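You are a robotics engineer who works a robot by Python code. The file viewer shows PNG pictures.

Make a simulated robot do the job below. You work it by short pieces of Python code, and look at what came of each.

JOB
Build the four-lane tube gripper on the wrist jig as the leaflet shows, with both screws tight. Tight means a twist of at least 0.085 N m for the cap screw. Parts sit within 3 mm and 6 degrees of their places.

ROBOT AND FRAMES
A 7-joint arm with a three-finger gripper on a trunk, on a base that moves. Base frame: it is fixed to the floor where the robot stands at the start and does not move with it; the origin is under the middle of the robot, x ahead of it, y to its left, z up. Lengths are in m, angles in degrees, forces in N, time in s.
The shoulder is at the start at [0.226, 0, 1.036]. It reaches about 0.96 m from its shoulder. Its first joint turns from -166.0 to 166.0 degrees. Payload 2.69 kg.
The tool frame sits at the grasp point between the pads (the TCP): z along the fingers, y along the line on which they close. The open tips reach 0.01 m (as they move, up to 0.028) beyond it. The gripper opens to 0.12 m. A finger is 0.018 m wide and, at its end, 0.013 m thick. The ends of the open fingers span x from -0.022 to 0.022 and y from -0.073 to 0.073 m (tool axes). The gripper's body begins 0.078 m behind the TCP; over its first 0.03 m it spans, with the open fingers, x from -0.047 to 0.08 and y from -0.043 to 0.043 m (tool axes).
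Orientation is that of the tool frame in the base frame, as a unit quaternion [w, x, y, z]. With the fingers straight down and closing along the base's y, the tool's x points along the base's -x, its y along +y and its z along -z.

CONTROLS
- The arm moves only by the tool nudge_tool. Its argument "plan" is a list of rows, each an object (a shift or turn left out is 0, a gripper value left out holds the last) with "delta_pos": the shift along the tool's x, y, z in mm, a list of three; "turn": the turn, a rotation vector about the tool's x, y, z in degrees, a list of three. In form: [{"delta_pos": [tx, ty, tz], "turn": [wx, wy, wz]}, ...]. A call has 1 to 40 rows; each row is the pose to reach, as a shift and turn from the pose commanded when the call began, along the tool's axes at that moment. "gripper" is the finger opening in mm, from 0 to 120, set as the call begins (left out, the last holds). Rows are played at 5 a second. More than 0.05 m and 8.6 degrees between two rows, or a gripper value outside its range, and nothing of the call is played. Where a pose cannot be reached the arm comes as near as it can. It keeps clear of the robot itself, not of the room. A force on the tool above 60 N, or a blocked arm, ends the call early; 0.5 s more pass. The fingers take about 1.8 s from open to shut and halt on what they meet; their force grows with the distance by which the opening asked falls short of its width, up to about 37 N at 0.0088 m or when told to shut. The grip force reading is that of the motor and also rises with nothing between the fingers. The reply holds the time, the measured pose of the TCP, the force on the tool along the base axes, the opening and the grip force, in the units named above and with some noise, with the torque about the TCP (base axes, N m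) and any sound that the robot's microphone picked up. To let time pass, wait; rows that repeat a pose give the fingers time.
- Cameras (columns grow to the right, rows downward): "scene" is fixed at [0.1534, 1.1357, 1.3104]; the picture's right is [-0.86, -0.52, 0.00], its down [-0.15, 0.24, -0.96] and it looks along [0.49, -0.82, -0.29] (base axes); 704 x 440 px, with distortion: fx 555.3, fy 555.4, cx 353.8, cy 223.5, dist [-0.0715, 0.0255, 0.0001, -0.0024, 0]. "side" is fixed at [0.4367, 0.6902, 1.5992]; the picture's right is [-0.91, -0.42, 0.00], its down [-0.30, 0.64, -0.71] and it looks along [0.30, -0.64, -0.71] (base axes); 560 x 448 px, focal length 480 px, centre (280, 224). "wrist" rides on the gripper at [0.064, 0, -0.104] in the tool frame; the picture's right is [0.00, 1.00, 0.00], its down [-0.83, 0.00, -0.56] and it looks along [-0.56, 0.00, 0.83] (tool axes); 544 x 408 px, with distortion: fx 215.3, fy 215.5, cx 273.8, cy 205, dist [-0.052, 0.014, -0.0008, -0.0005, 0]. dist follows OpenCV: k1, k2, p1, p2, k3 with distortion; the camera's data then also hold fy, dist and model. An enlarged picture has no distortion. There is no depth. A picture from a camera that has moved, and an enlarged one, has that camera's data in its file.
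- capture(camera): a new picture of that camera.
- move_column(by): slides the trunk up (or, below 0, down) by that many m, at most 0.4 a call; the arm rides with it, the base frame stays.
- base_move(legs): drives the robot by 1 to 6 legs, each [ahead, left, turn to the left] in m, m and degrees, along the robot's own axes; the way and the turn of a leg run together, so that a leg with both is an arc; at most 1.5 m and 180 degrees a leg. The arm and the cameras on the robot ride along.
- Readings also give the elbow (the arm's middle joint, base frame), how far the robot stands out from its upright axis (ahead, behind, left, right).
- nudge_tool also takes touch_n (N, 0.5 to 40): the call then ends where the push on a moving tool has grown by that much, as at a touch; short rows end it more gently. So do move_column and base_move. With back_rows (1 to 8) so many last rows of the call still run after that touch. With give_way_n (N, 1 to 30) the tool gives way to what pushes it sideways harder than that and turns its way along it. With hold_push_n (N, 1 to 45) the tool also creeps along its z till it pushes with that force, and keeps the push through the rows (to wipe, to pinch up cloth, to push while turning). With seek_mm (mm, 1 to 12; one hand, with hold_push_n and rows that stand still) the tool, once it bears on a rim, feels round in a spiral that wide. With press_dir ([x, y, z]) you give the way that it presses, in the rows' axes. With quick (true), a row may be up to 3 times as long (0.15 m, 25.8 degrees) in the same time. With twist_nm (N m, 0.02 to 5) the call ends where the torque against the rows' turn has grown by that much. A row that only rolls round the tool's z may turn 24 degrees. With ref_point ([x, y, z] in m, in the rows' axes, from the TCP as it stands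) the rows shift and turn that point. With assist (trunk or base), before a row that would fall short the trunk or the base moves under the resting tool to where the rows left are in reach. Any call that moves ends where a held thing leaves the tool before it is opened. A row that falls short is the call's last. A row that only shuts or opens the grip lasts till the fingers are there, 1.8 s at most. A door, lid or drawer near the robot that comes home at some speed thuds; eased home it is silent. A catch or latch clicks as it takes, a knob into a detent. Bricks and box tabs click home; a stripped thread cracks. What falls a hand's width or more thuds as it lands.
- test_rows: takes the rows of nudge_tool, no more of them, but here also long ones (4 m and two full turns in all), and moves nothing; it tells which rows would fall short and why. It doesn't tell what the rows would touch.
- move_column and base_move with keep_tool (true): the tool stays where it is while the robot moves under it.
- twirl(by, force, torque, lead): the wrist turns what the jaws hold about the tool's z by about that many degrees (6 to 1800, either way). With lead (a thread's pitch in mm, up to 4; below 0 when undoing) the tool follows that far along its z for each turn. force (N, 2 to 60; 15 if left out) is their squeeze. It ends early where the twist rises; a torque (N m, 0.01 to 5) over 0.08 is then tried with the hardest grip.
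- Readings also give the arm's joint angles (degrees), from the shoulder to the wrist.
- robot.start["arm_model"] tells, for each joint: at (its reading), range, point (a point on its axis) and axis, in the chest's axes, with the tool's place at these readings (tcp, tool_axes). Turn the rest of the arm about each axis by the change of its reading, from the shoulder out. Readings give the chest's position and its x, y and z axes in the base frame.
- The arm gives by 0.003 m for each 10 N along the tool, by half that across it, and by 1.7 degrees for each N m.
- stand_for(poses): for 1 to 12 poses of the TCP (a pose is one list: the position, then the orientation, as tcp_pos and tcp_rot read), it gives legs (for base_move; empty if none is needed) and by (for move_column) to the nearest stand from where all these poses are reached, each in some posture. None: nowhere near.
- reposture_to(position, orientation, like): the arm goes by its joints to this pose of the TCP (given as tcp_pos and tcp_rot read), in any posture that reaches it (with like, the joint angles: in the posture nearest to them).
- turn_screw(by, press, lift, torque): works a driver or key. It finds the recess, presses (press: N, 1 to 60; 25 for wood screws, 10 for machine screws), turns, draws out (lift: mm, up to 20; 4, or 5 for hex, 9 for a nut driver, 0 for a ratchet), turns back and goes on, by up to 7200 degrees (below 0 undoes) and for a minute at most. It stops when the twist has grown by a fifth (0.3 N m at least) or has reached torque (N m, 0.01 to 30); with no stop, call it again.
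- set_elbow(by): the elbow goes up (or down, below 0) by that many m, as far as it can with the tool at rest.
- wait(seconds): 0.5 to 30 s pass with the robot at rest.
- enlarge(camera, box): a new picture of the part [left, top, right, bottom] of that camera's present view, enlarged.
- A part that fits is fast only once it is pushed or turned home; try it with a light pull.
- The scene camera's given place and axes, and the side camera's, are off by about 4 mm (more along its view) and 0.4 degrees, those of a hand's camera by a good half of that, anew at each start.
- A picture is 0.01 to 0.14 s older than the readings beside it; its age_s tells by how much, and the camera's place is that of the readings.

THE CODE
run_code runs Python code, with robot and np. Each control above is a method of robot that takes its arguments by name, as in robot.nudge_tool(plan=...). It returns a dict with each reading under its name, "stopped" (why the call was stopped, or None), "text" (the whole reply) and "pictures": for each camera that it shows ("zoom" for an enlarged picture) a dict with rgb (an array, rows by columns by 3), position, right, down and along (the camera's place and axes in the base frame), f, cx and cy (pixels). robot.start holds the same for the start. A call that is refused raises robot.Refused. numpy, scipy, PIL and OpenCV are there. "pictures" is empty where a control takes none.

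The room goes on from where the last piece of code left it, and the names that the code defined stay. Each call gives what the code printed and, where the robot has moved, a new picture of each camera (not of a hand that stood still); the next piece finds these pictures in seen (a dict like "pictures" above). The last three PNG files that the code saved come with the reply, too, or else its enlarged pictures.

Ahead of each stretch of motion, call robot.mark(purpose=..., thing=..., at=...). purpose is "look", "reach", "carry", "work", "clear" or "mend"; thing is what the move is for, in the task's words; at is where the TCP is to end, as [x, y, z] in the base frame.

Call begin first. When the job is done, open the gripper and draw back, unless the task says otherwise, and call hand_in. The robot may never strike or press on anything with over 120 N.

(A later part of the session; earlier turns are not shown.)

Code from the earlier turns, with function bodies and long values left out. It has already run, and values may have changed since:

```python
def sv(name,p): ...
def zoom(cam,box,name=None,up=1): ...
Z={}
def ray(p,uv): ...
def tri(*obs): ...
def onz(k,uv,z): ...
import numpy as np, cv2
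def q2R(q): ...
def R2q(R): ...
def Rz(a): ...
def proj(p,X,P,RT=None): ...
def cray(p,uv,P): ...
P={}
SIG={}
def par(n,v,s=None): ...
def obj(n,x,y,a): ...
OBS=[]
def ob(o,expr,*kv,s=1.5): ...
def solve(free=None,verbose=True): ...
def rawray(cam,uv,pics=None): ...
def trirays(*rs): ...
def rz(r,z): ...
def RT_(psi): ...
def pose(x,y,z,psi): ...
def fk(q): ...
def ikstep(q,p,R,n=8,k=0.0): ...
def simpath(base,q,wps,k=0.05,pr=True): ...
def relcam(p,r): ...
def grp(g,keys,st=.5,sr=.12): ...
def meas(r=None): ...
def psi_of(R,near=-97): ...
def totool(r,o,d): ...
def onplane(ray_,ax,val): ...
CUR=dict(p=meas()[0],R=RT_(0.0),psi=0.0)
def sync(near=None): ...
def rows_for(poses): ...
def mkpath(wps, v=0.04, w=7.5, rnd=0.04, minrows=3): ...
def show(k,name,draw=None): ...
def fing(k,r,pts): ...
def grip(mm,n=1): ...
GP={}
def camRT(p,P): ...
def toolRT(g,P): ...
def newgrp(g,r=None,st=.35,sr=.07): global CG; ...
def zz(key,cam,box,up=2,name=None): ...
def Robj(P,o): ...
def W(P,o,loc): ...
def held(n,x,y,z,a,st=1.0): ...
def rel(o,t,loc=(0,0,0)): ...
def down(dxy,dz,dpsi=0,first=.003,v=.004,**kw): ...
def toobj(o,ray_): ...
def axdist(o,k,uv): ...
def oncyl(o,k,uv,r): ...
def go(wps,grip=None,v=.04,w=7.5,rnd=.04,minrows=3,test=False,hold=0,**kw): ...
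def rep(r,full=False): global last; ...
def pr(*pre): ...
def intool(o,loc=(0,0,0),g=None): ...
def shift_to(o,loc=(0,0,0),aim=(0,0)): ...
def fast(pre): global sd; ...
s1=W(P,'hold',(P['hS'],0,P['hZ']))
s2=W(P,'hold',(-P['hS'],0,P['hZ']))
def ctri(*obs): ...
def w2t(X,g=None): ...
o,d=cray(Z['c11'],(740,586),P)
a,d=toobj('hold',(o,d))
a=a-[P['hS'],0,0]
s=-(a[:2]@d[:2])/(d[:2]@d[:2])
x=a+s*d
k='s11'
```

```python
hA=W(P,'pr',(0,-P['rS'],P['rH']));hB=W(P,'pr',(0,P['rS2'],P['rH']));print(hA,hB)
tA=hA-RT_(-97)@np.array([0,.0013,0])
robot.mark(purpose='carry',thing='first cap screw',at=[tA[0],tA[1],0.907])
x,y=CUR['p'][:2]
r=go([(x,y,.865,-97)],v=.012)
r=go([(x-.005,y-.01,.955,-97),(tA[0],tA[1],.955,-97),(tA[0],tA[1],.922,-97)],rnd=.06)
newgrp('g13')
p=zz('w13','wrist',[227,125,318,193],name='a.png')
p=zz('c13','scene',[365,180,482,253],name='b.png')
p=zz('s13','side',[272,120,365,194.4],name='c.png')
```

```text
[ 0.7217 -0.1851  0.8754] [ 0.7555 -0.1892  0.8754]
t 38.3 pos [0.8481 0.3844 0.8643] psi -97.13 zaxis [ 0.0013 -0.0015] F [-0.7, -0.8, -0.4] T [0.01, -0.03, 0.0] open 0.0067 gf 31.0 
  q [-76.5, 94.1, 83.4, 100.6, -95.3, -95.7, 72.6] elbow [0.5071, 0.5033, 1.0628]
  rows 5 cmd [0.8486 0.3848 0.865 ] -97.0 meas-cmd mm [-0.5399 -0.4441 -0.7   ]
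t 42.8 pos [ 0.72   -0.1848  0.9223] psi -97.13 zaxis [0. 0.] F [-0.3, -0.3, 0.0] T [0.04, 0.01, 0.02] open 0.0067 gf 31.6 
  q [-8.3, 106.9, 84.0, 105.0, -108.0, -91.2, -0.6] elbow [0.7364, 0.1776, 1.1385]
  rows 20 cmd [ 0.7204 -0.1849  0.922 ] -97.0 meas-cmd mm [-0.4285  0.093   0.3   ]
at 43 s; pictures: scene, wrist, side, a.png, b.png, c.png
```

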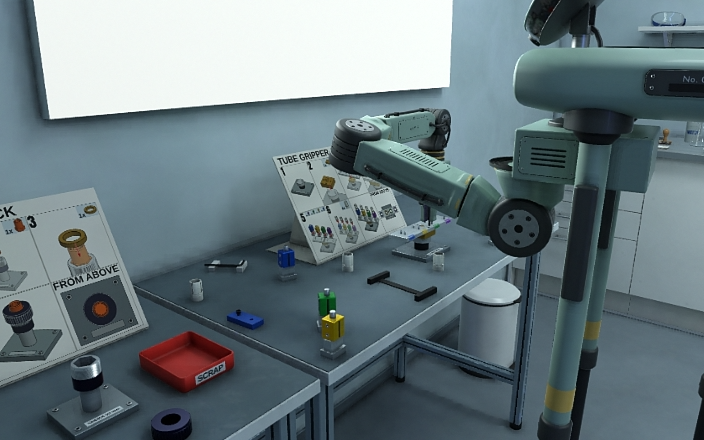

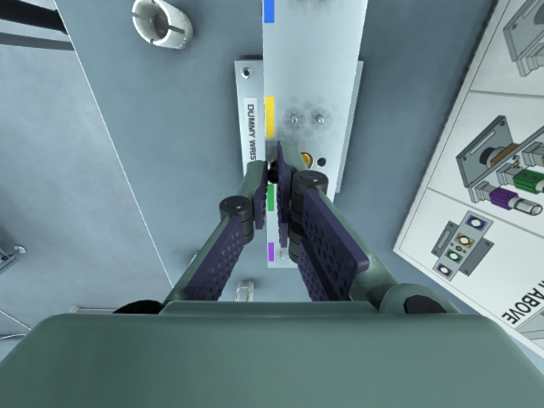

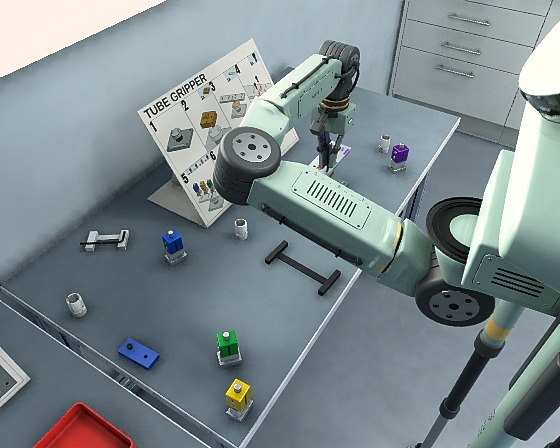

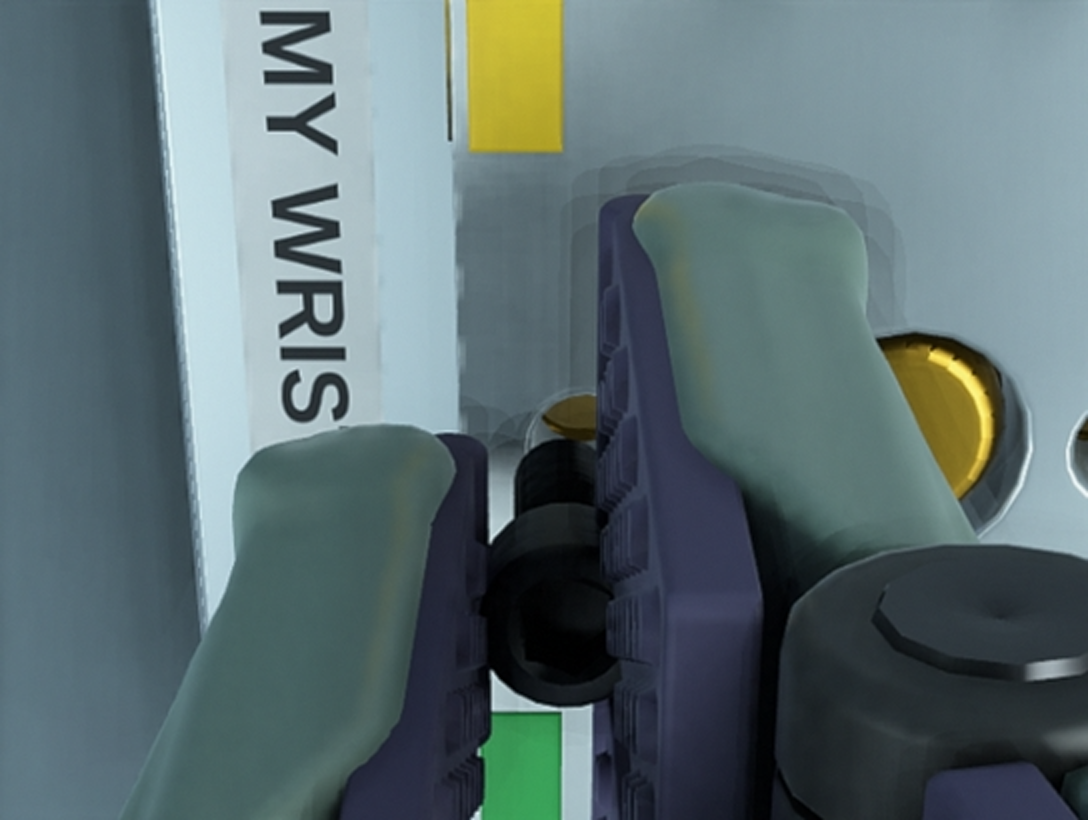

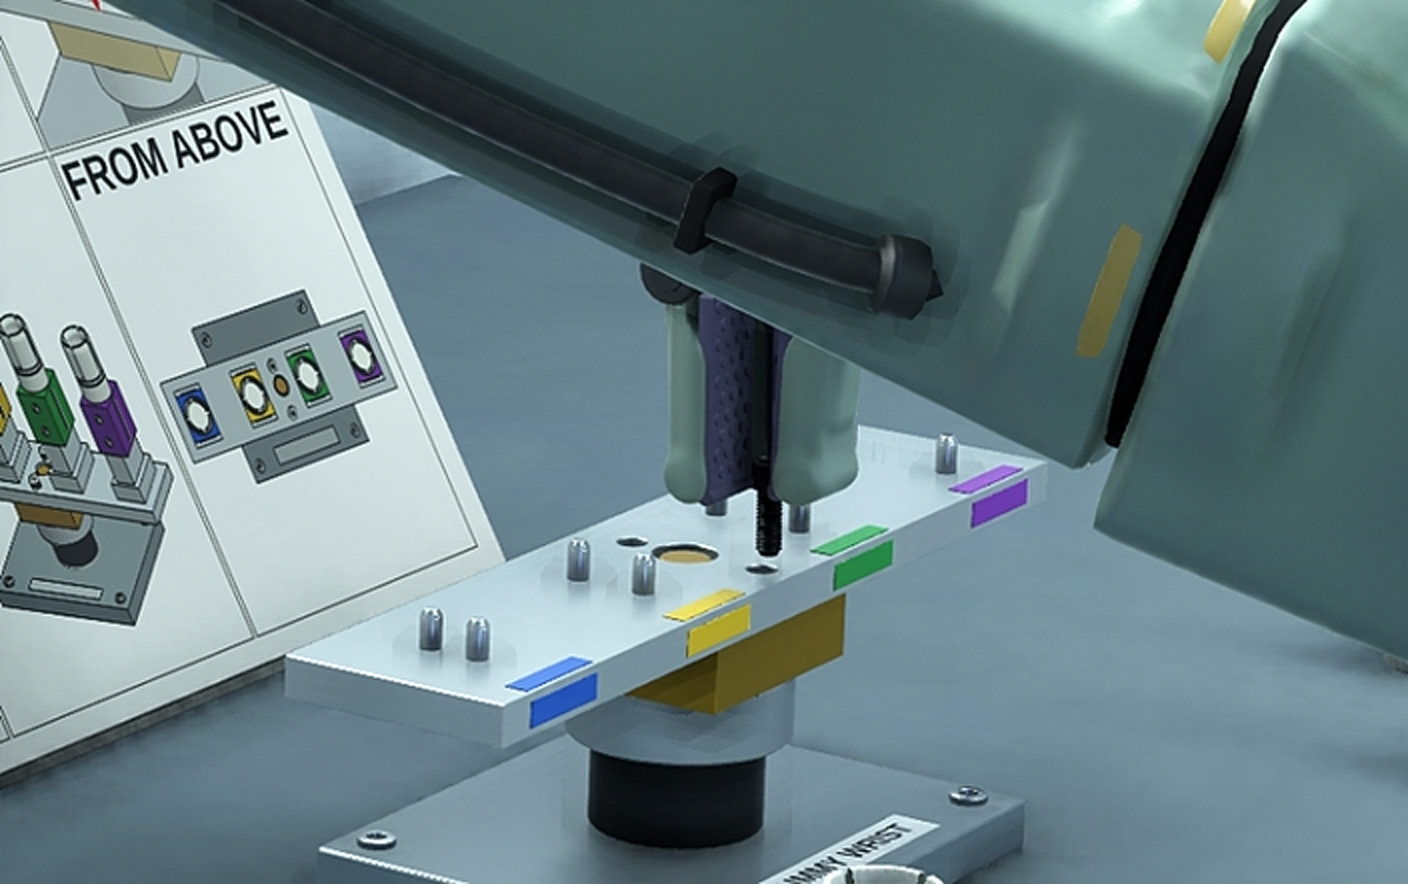

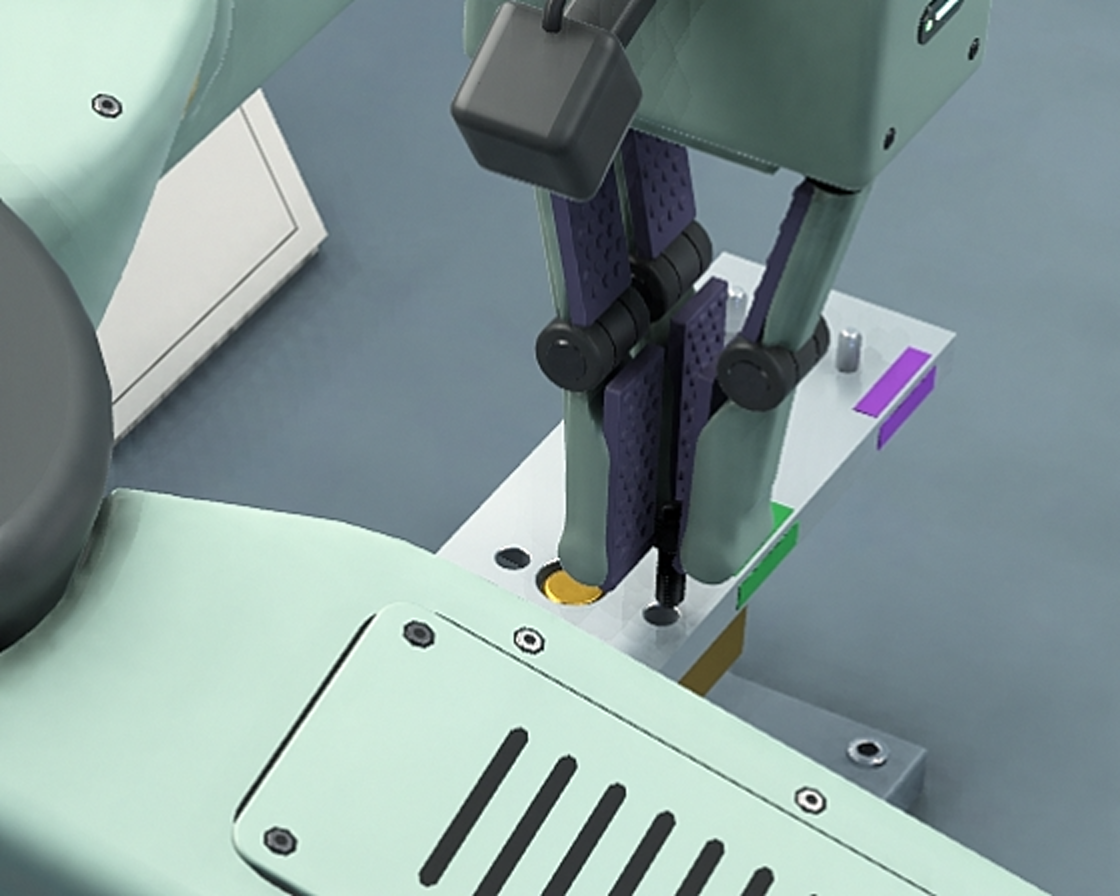

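```python
def crop(k,box,name,s=4,draw=None,gain=1):
    p=Z[k];up=p['up'];im=cv2.resize(p['rgb'],None,fx=up*s,fy=up*s,interpolation=cv2.INTER_CUBIC)
    if gain!=1: im=(255*(im/255.)**(1/gain)).astype(np.uint8)
    if draw is not None:
        for X in draw:
            uv=(proj(p,X,P).reshape(-1,2)+.5)*s-.5
            if len(uv)==1: cv2.drawMarker(im,tuple(int(round(v)) for v in uv[0]),(255,0,0),cv2.MARKER_CROSS,15,1)
            else: cv2.polylines(im,[np.round(uv*16).astype(np.int32)],False,(255,0,0),1,cv2.LINE_AA,4)
    im=im[box[1]*s:box[3]*s,box[0]*s:box[2]*s]
    if name: sv(name,im)
    return im
def circ(c,r,R=np.eye(3)):
    t=np.linspace(0,2*np.pi,50);return np.array(c)+(R@np.stack([np.cos(t),np.sin(t),0*t]))​.T*r*1e-3 if 0 else None
```

```text
Traceback (most recent call last):
  File "code44", line 14
    t=np.linspace(0,2*np.pi,50);return np.array(c)+(R@np.stack([np.cos(t),np.sin(t),0*t]))​.T*r*1e-3 if 0 else None
                                                                                          ^
SyntaxError: invalid non-printable character U+200B
at 43 s; pictures: none, as the robot has not moved
```

```python
def crop(k,box,name,s=4,draw=None,gain=1):
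    p=Z[k];up=p['up'];im=cv2.resize(p['rgb'],None,fx=up*s,fy=up*s,interpolation=cv2.INTER_CUBIC)
    if gain!=1: im=(255*(im/255.)**(1/gain)).astype(np.uint8)
    if draw is not None:
        for X in draw:
            uv=(proj(p,X,P).reshape(-1,2)+.5)*s-.5
            if len(uv)==1: cv2.drawMarker(im,tuple(int(round(v)) for v in uv[0]),(255,0,0),cv2.MARKER_CROSS,15,1)
            else: cv2.polylines(im,[np.round(uv*16).astype(np.int32)],False,(255,0,0),1,cv2.LINE_AA,4)
    im=im[box[1]*s:box[3]*s,box[0]*s:box[2]*s]
    if name: sv(name,im)
    return im
def circ(c,r):
    t=np.linspace(0,2*np.pi,50);return np.array(c)+np.stack([np.cos(t),np.sin(t),0*t],1)*r*1e-3
p=zz('w13b','wrist',[262,100,353,168],name='c.png')
tip=ctri(('c13',(769,551)),('s13',(670,600)),('w13',(564,477)));print(tip,(tip-hA)*1e3,w2t(tip))
head=rz(cray(Z['w13'],(568,629),P),tip[2]+.021);print(w2t(head))
dr=[circ(hA,3.4),circ(tip+[0,0,.0008],3),circ(head,5),circ(hB,3.4)]
crop('w13',(420,360,700,720),'a.png',3,dr,1.6)
sv('b.png',np.hstack([crop('c13',(720,440,820,590),None,6,dr,1.6),crop('s13',(620,490,720,640),None,6,dr,1.6)]))
```

```text
[ 0.7208 -0.1861  0.8792] [-0.8814 -1.0449  3.8226] [-1.1823  0.992  43.115 ]
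[-1.0399  1.6632 22.115 ]
at 43 s; pictures: c.png, a.png, b.png
```

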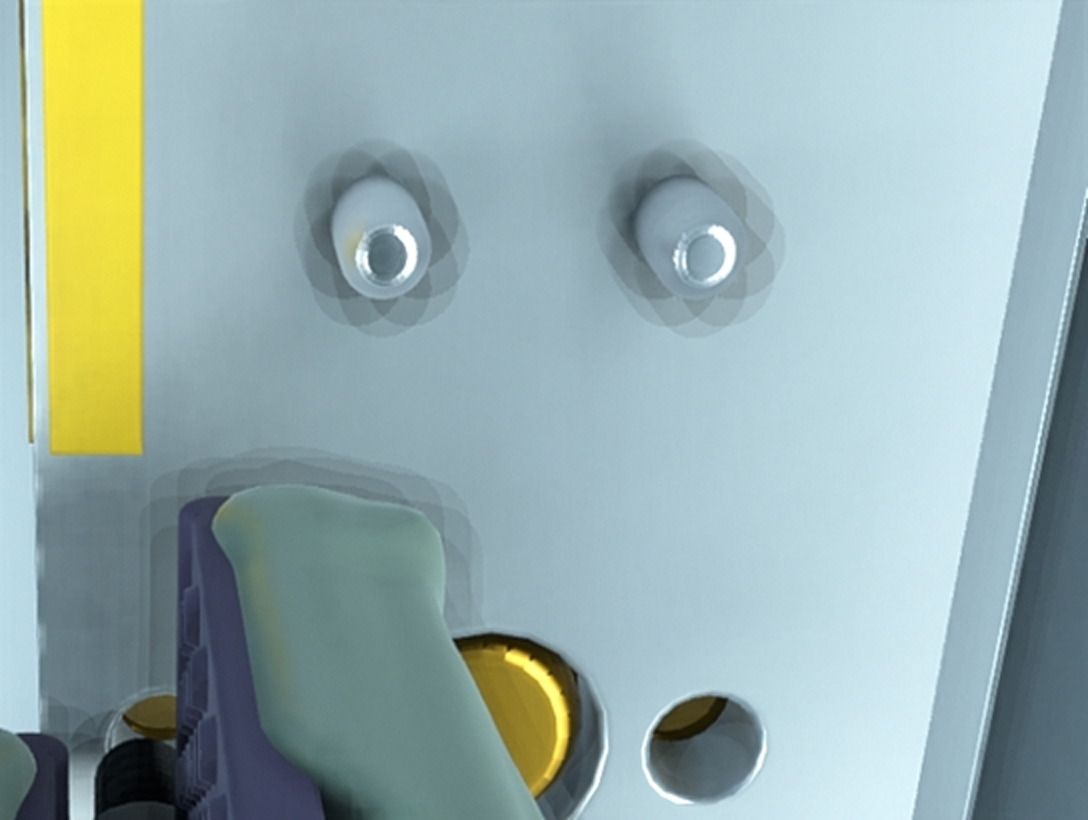

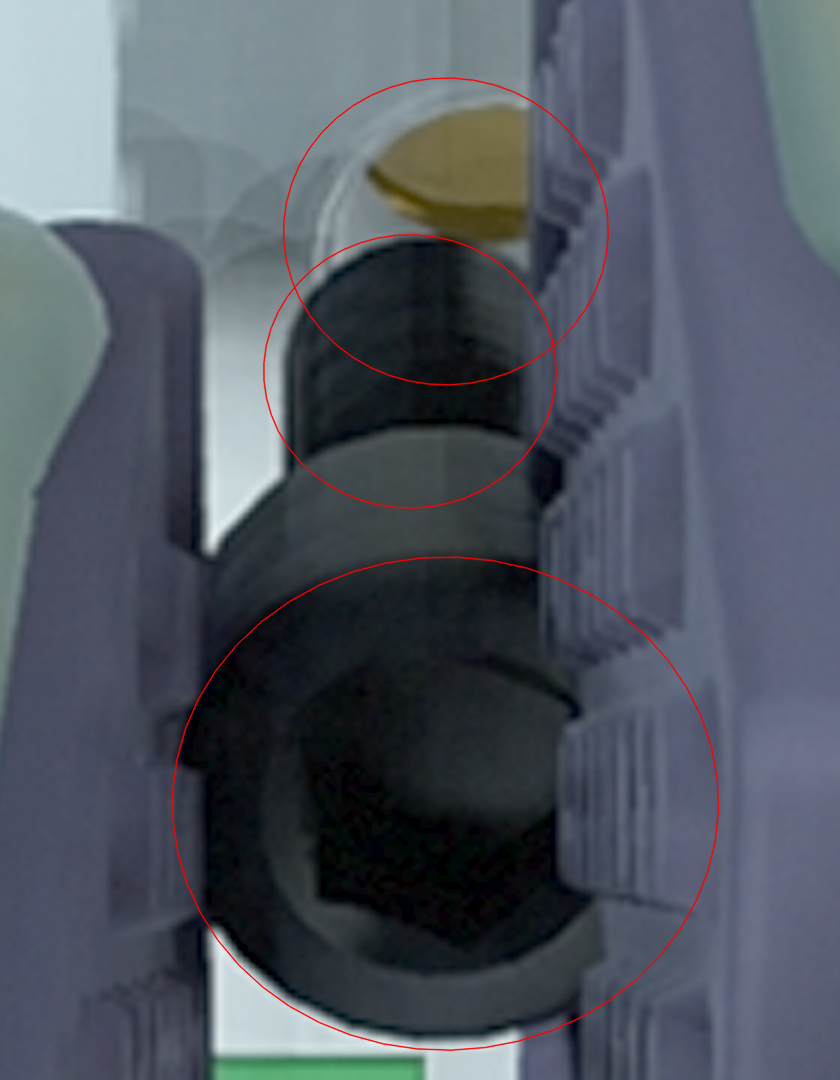

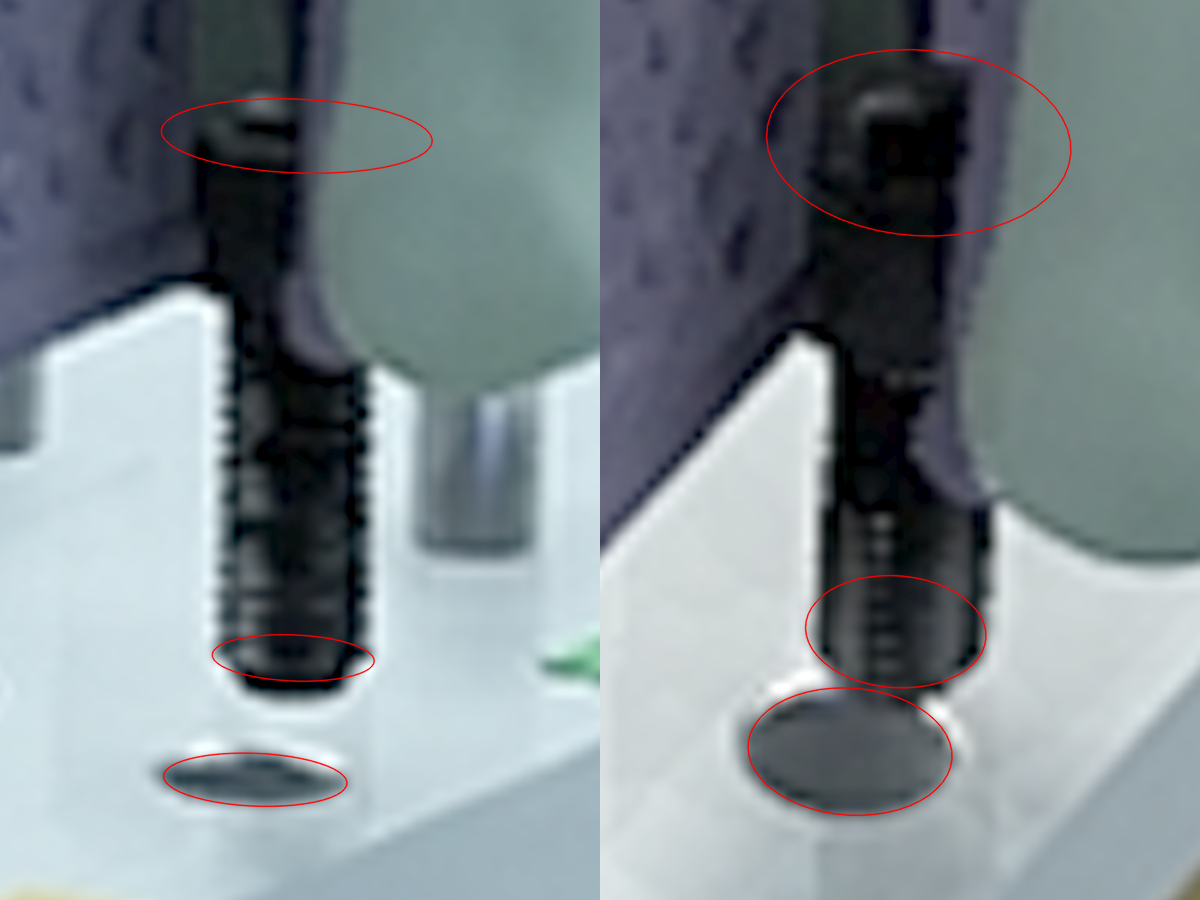

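```python
def quick(*pre):
    names=[n for n in P if n.startswith(pre)]
    gs={n.split('_')[0] for n in names}
    keep=OBS[:]
    OBS[:]=[o for o in keep if o[0] in gs or (Z[o[3]].get('grp') in gs and Z[o[3]]['cam']=='wrist')]
    try: s=solve(free=names,verbose=False)
    finally: OBS[:]=keep
    print('  '.join('%s=%.2f(%.2f)'%(n,P[n],s[n]) for n in names))
k='w13b'
ob('pr','(lx1,-ly1,rH+rP)',(k,(386,256)));ob('pr','(lx1,ly1,rH+rP)',(k,(704,256)));ob('pr','(0,rS2,rH)',(k,(704.5,748)))
quick('g13_')
tip=ctri(('c13',(769,552.5)),('s13',(671,602)),('w13',(567,476)));print(tip,(tip-hA)*1e3,w2t(tip))
head=rz(cray(Z['w13'],(568,626),P),tip[2]+.021);print(w2t(head))
dr=[circ(hA,3.4),circ(tip+[0,0,.001],2.8),circ(head,4.9),circ(hB,3.4)]
crop('w13',(420,360,700,720),'a.png',3,dr,1.6)
sv('b.png',np.hstack([crop('c13',(720,440,820,590),None,6,dr,1.6),crop('s13',(620,490,720,640),None,6,dr,1.6)]))
```

```text
rms 0.6839148595760829
g13_t0=-0.92(0.09)  g13_r0=0.02(0.07)  g13_t1=0.37(0.12)  g13_r1=0.04(0.07)  g13_t2=-0.60(0.37)  g13_r2=-0.00(0.07)
[ 0.7203 -0.1853  0.8792] [-1.4072 -0.2825  3.8786] [-0.7634  1.3605 42.4568]
[-0.5314  1.6581 21.4567]
at 43 s; pictures: a.png, b.png
```

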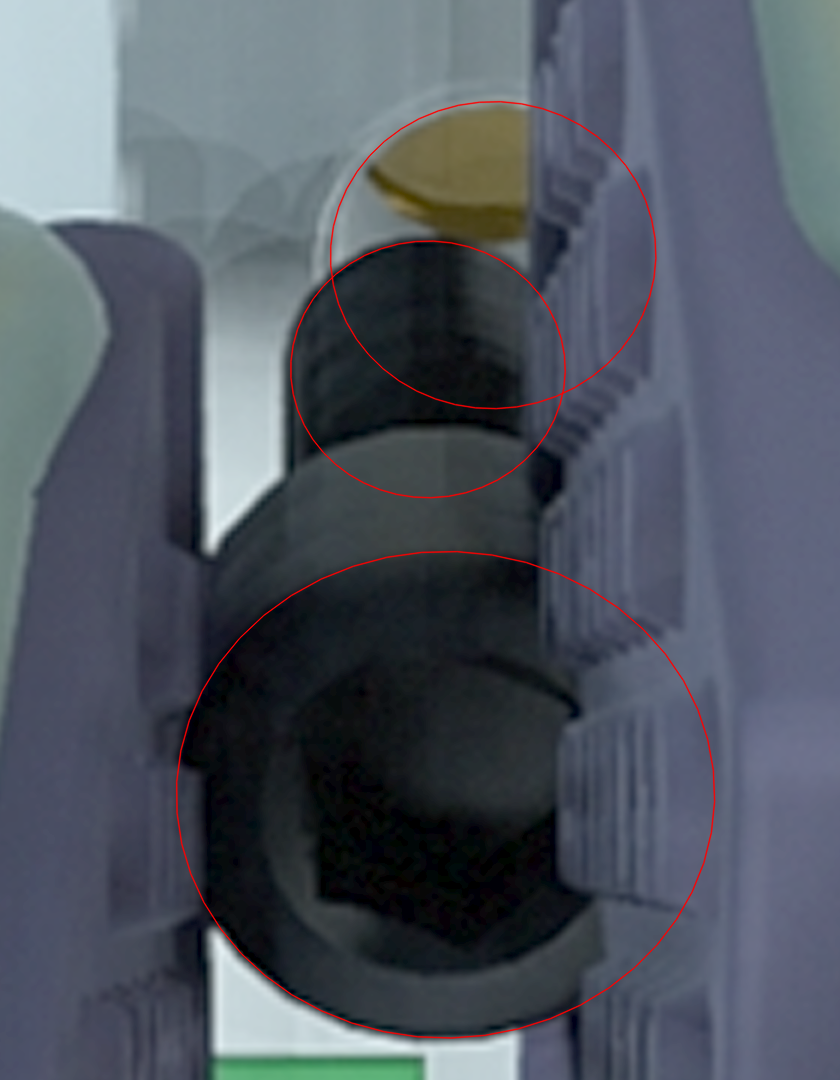

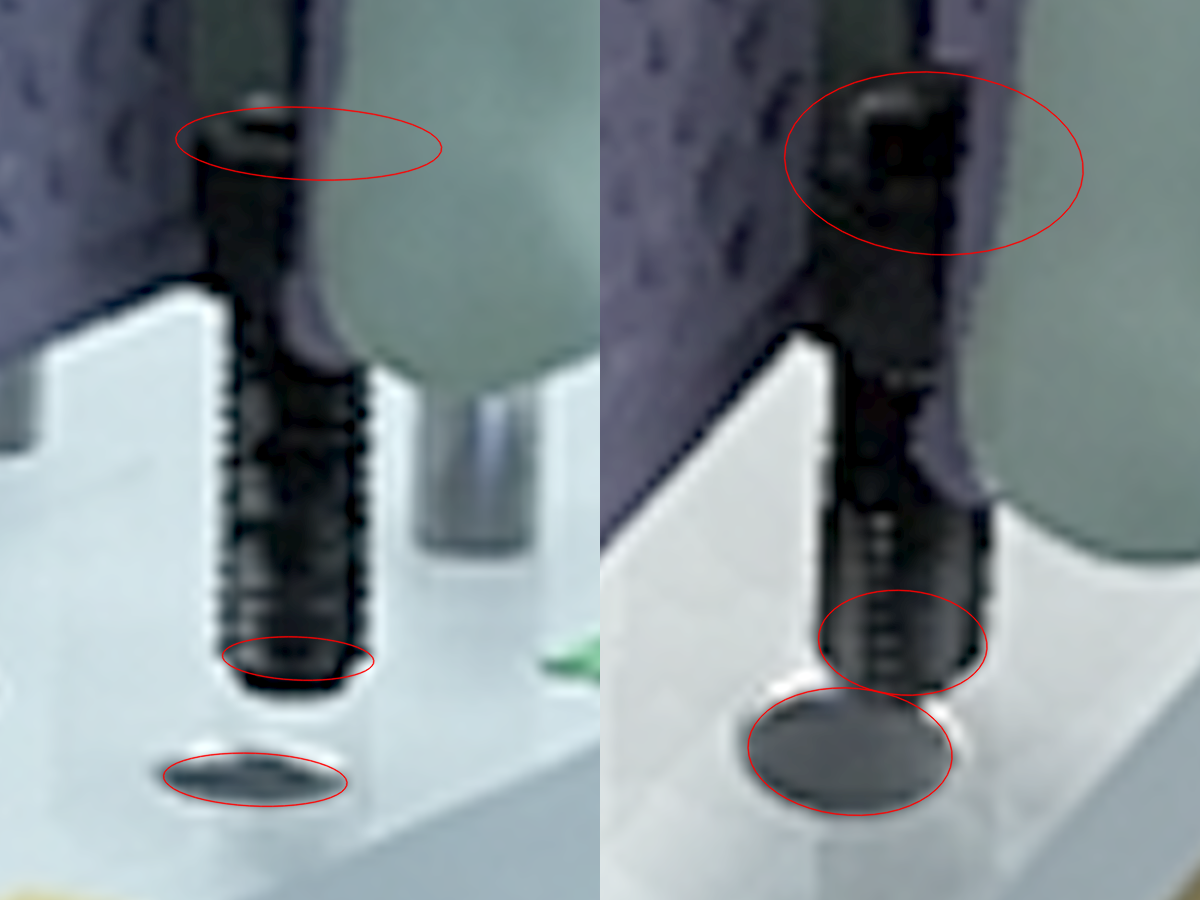

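```python
z0=meas()[0][2]
r=down((1.3,.3),.018,first=.0015,v=.003,touch_n=4)
print('travel',(z0-meas()[0][2])*1e3)
newgrp('g14')
p=zz('w14','wrist',[245,105,365,195],name='a.png')
p=zz('c14','scene',[365,180,482,253],name='b.png')
```

```text
t 45.0 pos [ 0.7201 -0.1839  0.9078] psi -97.13 zaxis [ 0.0013 -0.0015] F [0.3, -0.2, 0.6] T [0.01, 0.01, 0.01] open 0.0067 gf 31.9 
  q [-8.4, 105.6, 85.1, 105.8, -106.3, -90.3, -1.0] elbow [0.7383, 0.1777, 1.1303]
  >> stopped in row 9: the force on the tool changed by as much as was asked; the commanded pose now lies on the row's line, as far along as the tool got
  rows 9 cmd [ 0.7217 -0.1846  0.9078] -97.0 meas-cmd mm [-1.6285  0.693   0.011 ]
travel 14.499999999999957
at 45 s; pictures: scene, wrist, side, a.png, b.png
```

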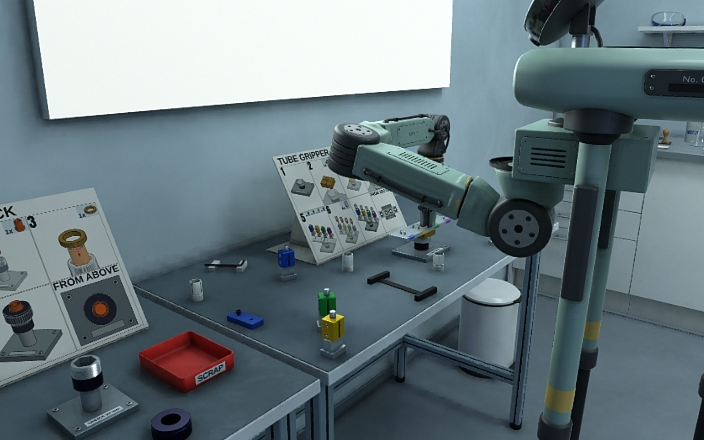

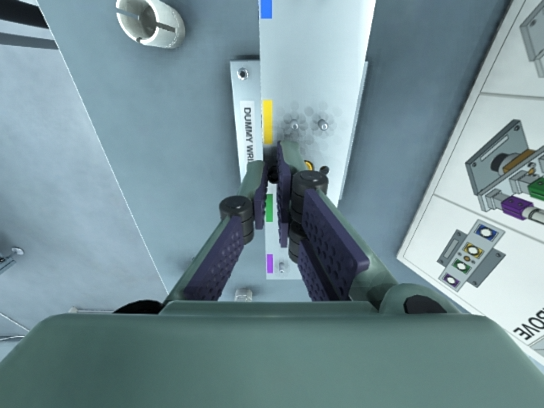

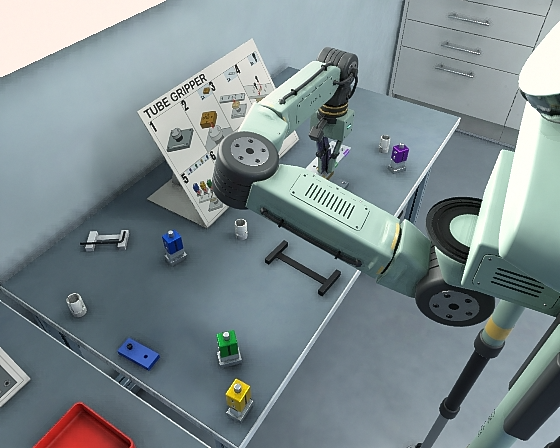

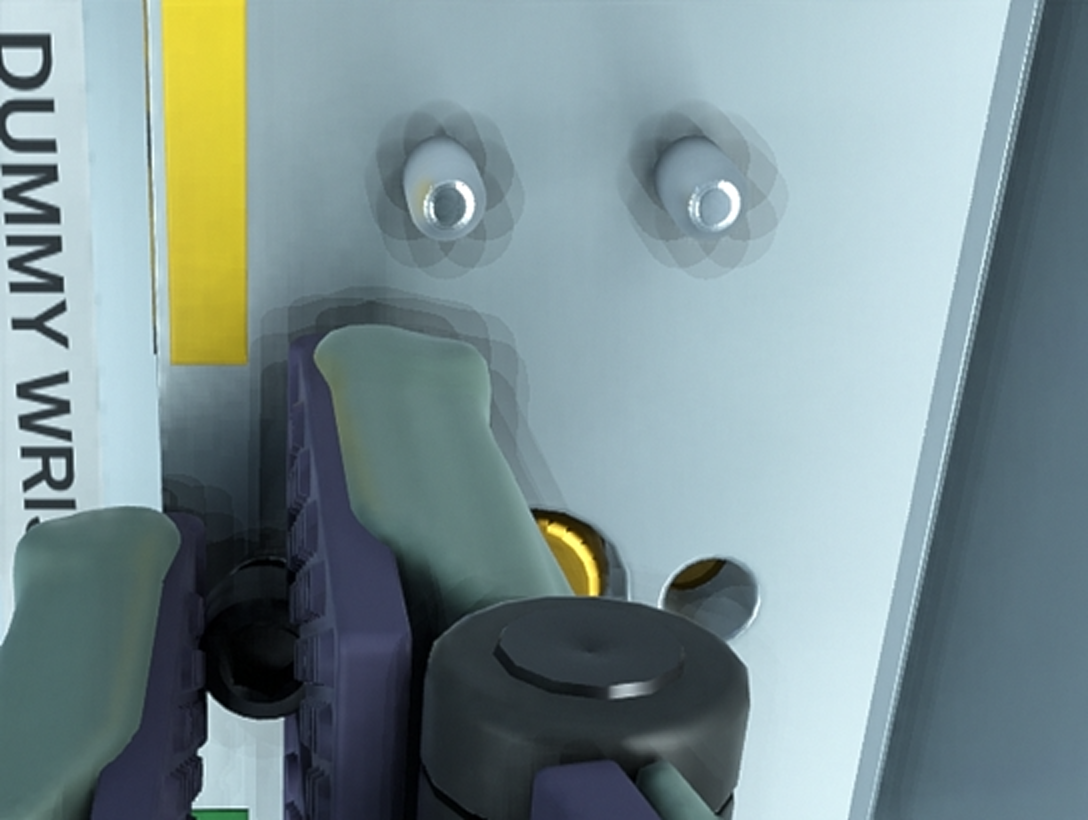

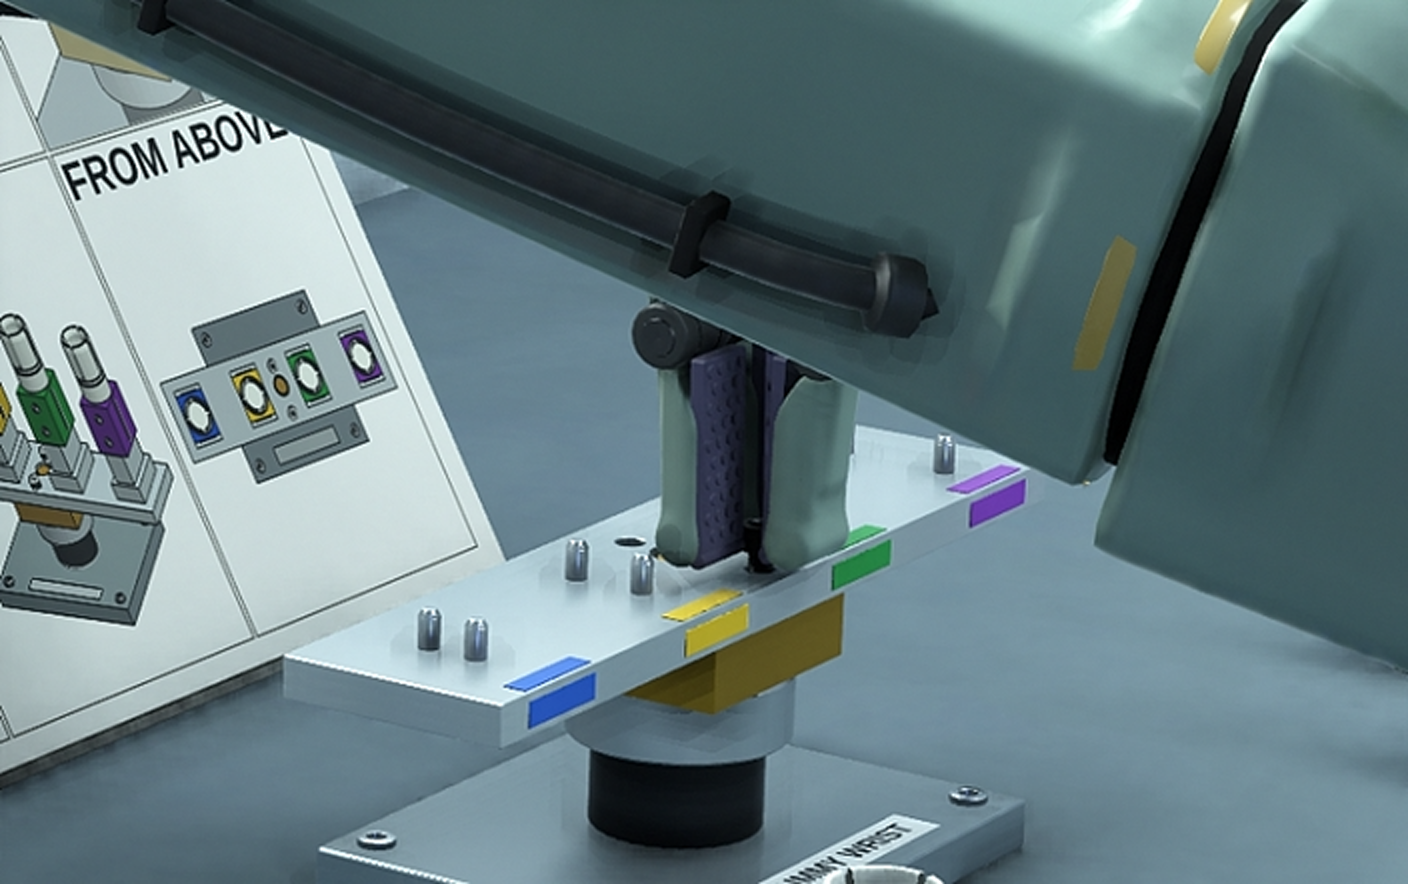

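```python
REF=np.array([0,.0015,0])
def roll(deg,dz,grip=None,pre=0,step=22,ease=True,predz=0,**kw):
    # turn about the screw's axis (tool z through REF); deg>0 is clockwise from above, dz mm along the tool
    n=int(np.ceil(abs(deg)/step))+(1 if ease else 0)
    sp=np.ones(n)
    if ease and n>2: sp[0]=sp[-1]=.5
    s=np.cumsum(sp)/sp.sum()
    rows=[dict(delta_pos=[0,0,predz],turn=[0,0,0])]*pre+[dict(delta_pos=[0,0,round(predz+dz*a,3)],turn=[0,0,round(deg*a,2)]) for a in s]
    if grip is not None: kw['gripper']=grip
    c=CUR['p']+CUR['R']@REF;psi0=CUR['psi'];CUR['psi']=psi0-deg
    try: r=robot.nudge_tool(plan=rows,ref_point=[float(v) for v in REF],**kw)
    except Exception: CUR['psi']=psi0;raise
    a=1.
    if r['stopped']:
        dq=r['joint angles'][6]-last['joint angles'][6];ps=psi_of(q2R(r['tcp_rot']),psi0-dq);a=(psi0-ps)/deg;CUR['psi']=ps
    rep(r)
    CUR['R']=RT_(CUR['psi']);CUR['p']=c-CUR['R']@REF-np.array([0,0,(predz+dz*a)*1e-3])
    print('  turned %.1f cmd'%(deg*a),CUR['p'],'meas-cmd',(meas()[0]-CUR['p'])*1e3)
    return r
robot.mark(purpose='work',thing='first cap screw',at=[CUR['p'][0],CUR['p'][1],0.903])
r=roll(150,.42,predz=.6,step=18,twist_nm=.08)
def cgrp(g):
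    newgrp(g,st=.6,sr=.15);GP[g]=(CUR['p'].copy(),CUR['R'].copy())
cgrp('g15')
p=zz('w15','wrist',[213,115,333,205],name='a.png')
p=zz('c15','scene',[365,180,482,253],name='b.png')
```

```text
t 47.4 pos [ 0.7229 -0.1841  0.9063] psi -247.00 zaxis [-0.0028 -0.0006] F [-4.0, 1.2, 3.5] T [-0.02, 0.1, 0.01] open 0.0062 gf 31.0 
  q [-6.9, 94.4, 77.6, 105.6, -97.9, -100.6, 147.1] elbow [0.7501, 0.1692, 1.0674]
  turned 150.0 cmd [ 0.7246 -0.1842  0.9068] meas-cmd [-1.6981  0.0897 -0.469 ]
at 47 s; pictures: scene, wrist, side, a.png, b.png
```

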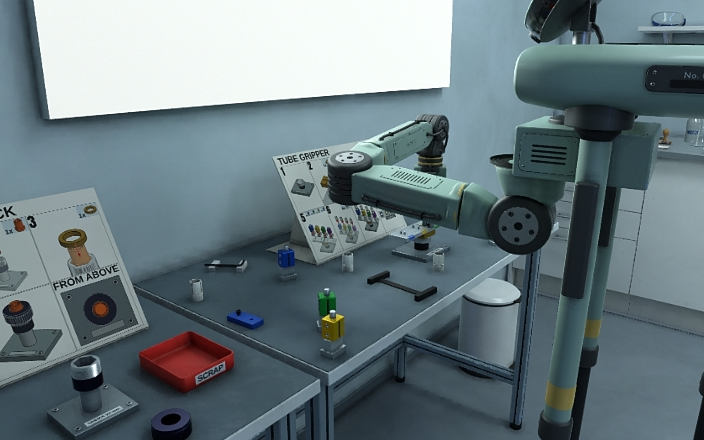

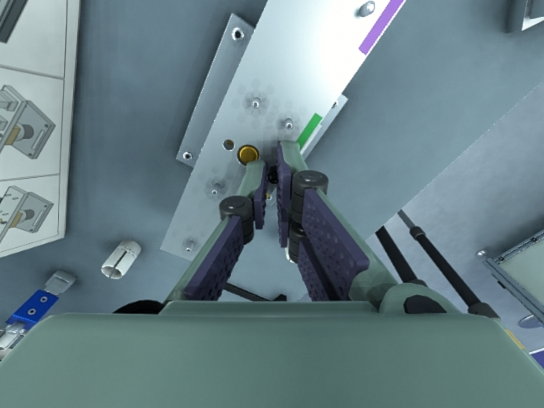

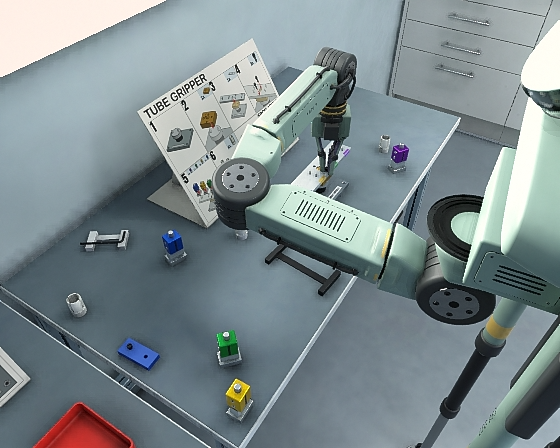

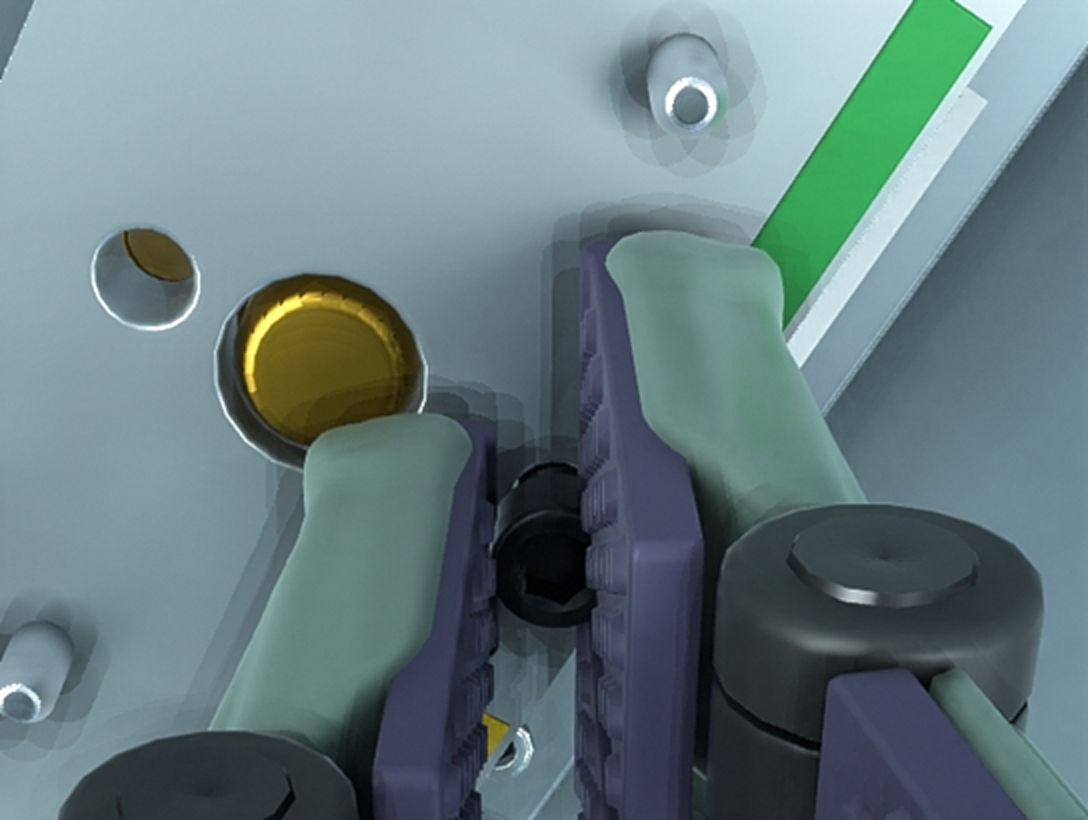

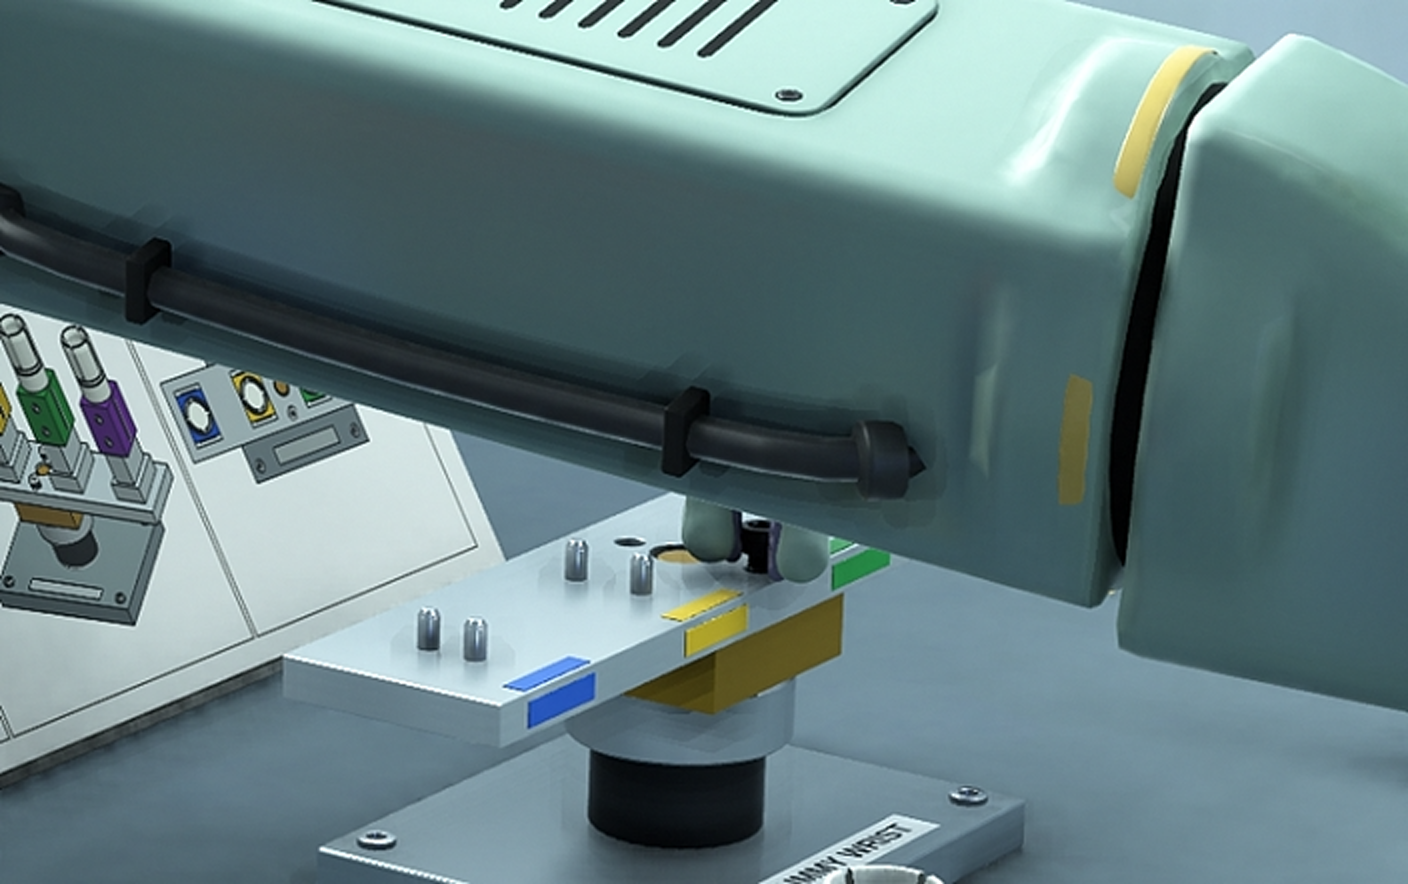

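```python
sv('a.png',np.hstack([crop('c14',(700,490,820,600),None,5,None,1.5),crop('c15',(700,490,820,600),None,5,None,1.5)]))
obj('p2',741.9,-187.3,-97);par('p2_z',52);SIG['p2_z']=(P['pr_z'],.1)
k='w15'
ob('p2','(lx2,-ly2,rH+rP)',(k,(690,102)));ob('p2','(0,rS2,rH)',(k,(146,278)));ob('p2','(lx1,ly1,rH+rP)',(k,(18,702)));ob('p2','(0,0,rH)',(k,(321,372)),s=2)
k='c15'
ob('p2','(-rL,rW,rH)',(k,(283,656)));ob('p2','(-rL,-rW,rH)',(k,(501,706)));ob('p2','(0,rS2,rH)',(k,(630,541.5)))
p=zz('w15b','wrist',[165,5,385,170],name='b.png')
quick('p2_','g15_')
```

```text
rms 0.8634021166855057
g15_t0=-1.13(0.36)  g15_r0=0.01(0.15)  g15_t1=0.12(0.45)  g15_r1=0.02(0.15)  g15_t2=-0.57(0.33)  g15_r2=0.31(0.19)  p2_x=741.92(0.35)  p2_y=-187.38(0.46)  p2_a=-97.28(0.18)  p2_z=51.92(0.10)
at 47 s; pictures: a.png, b.png
```

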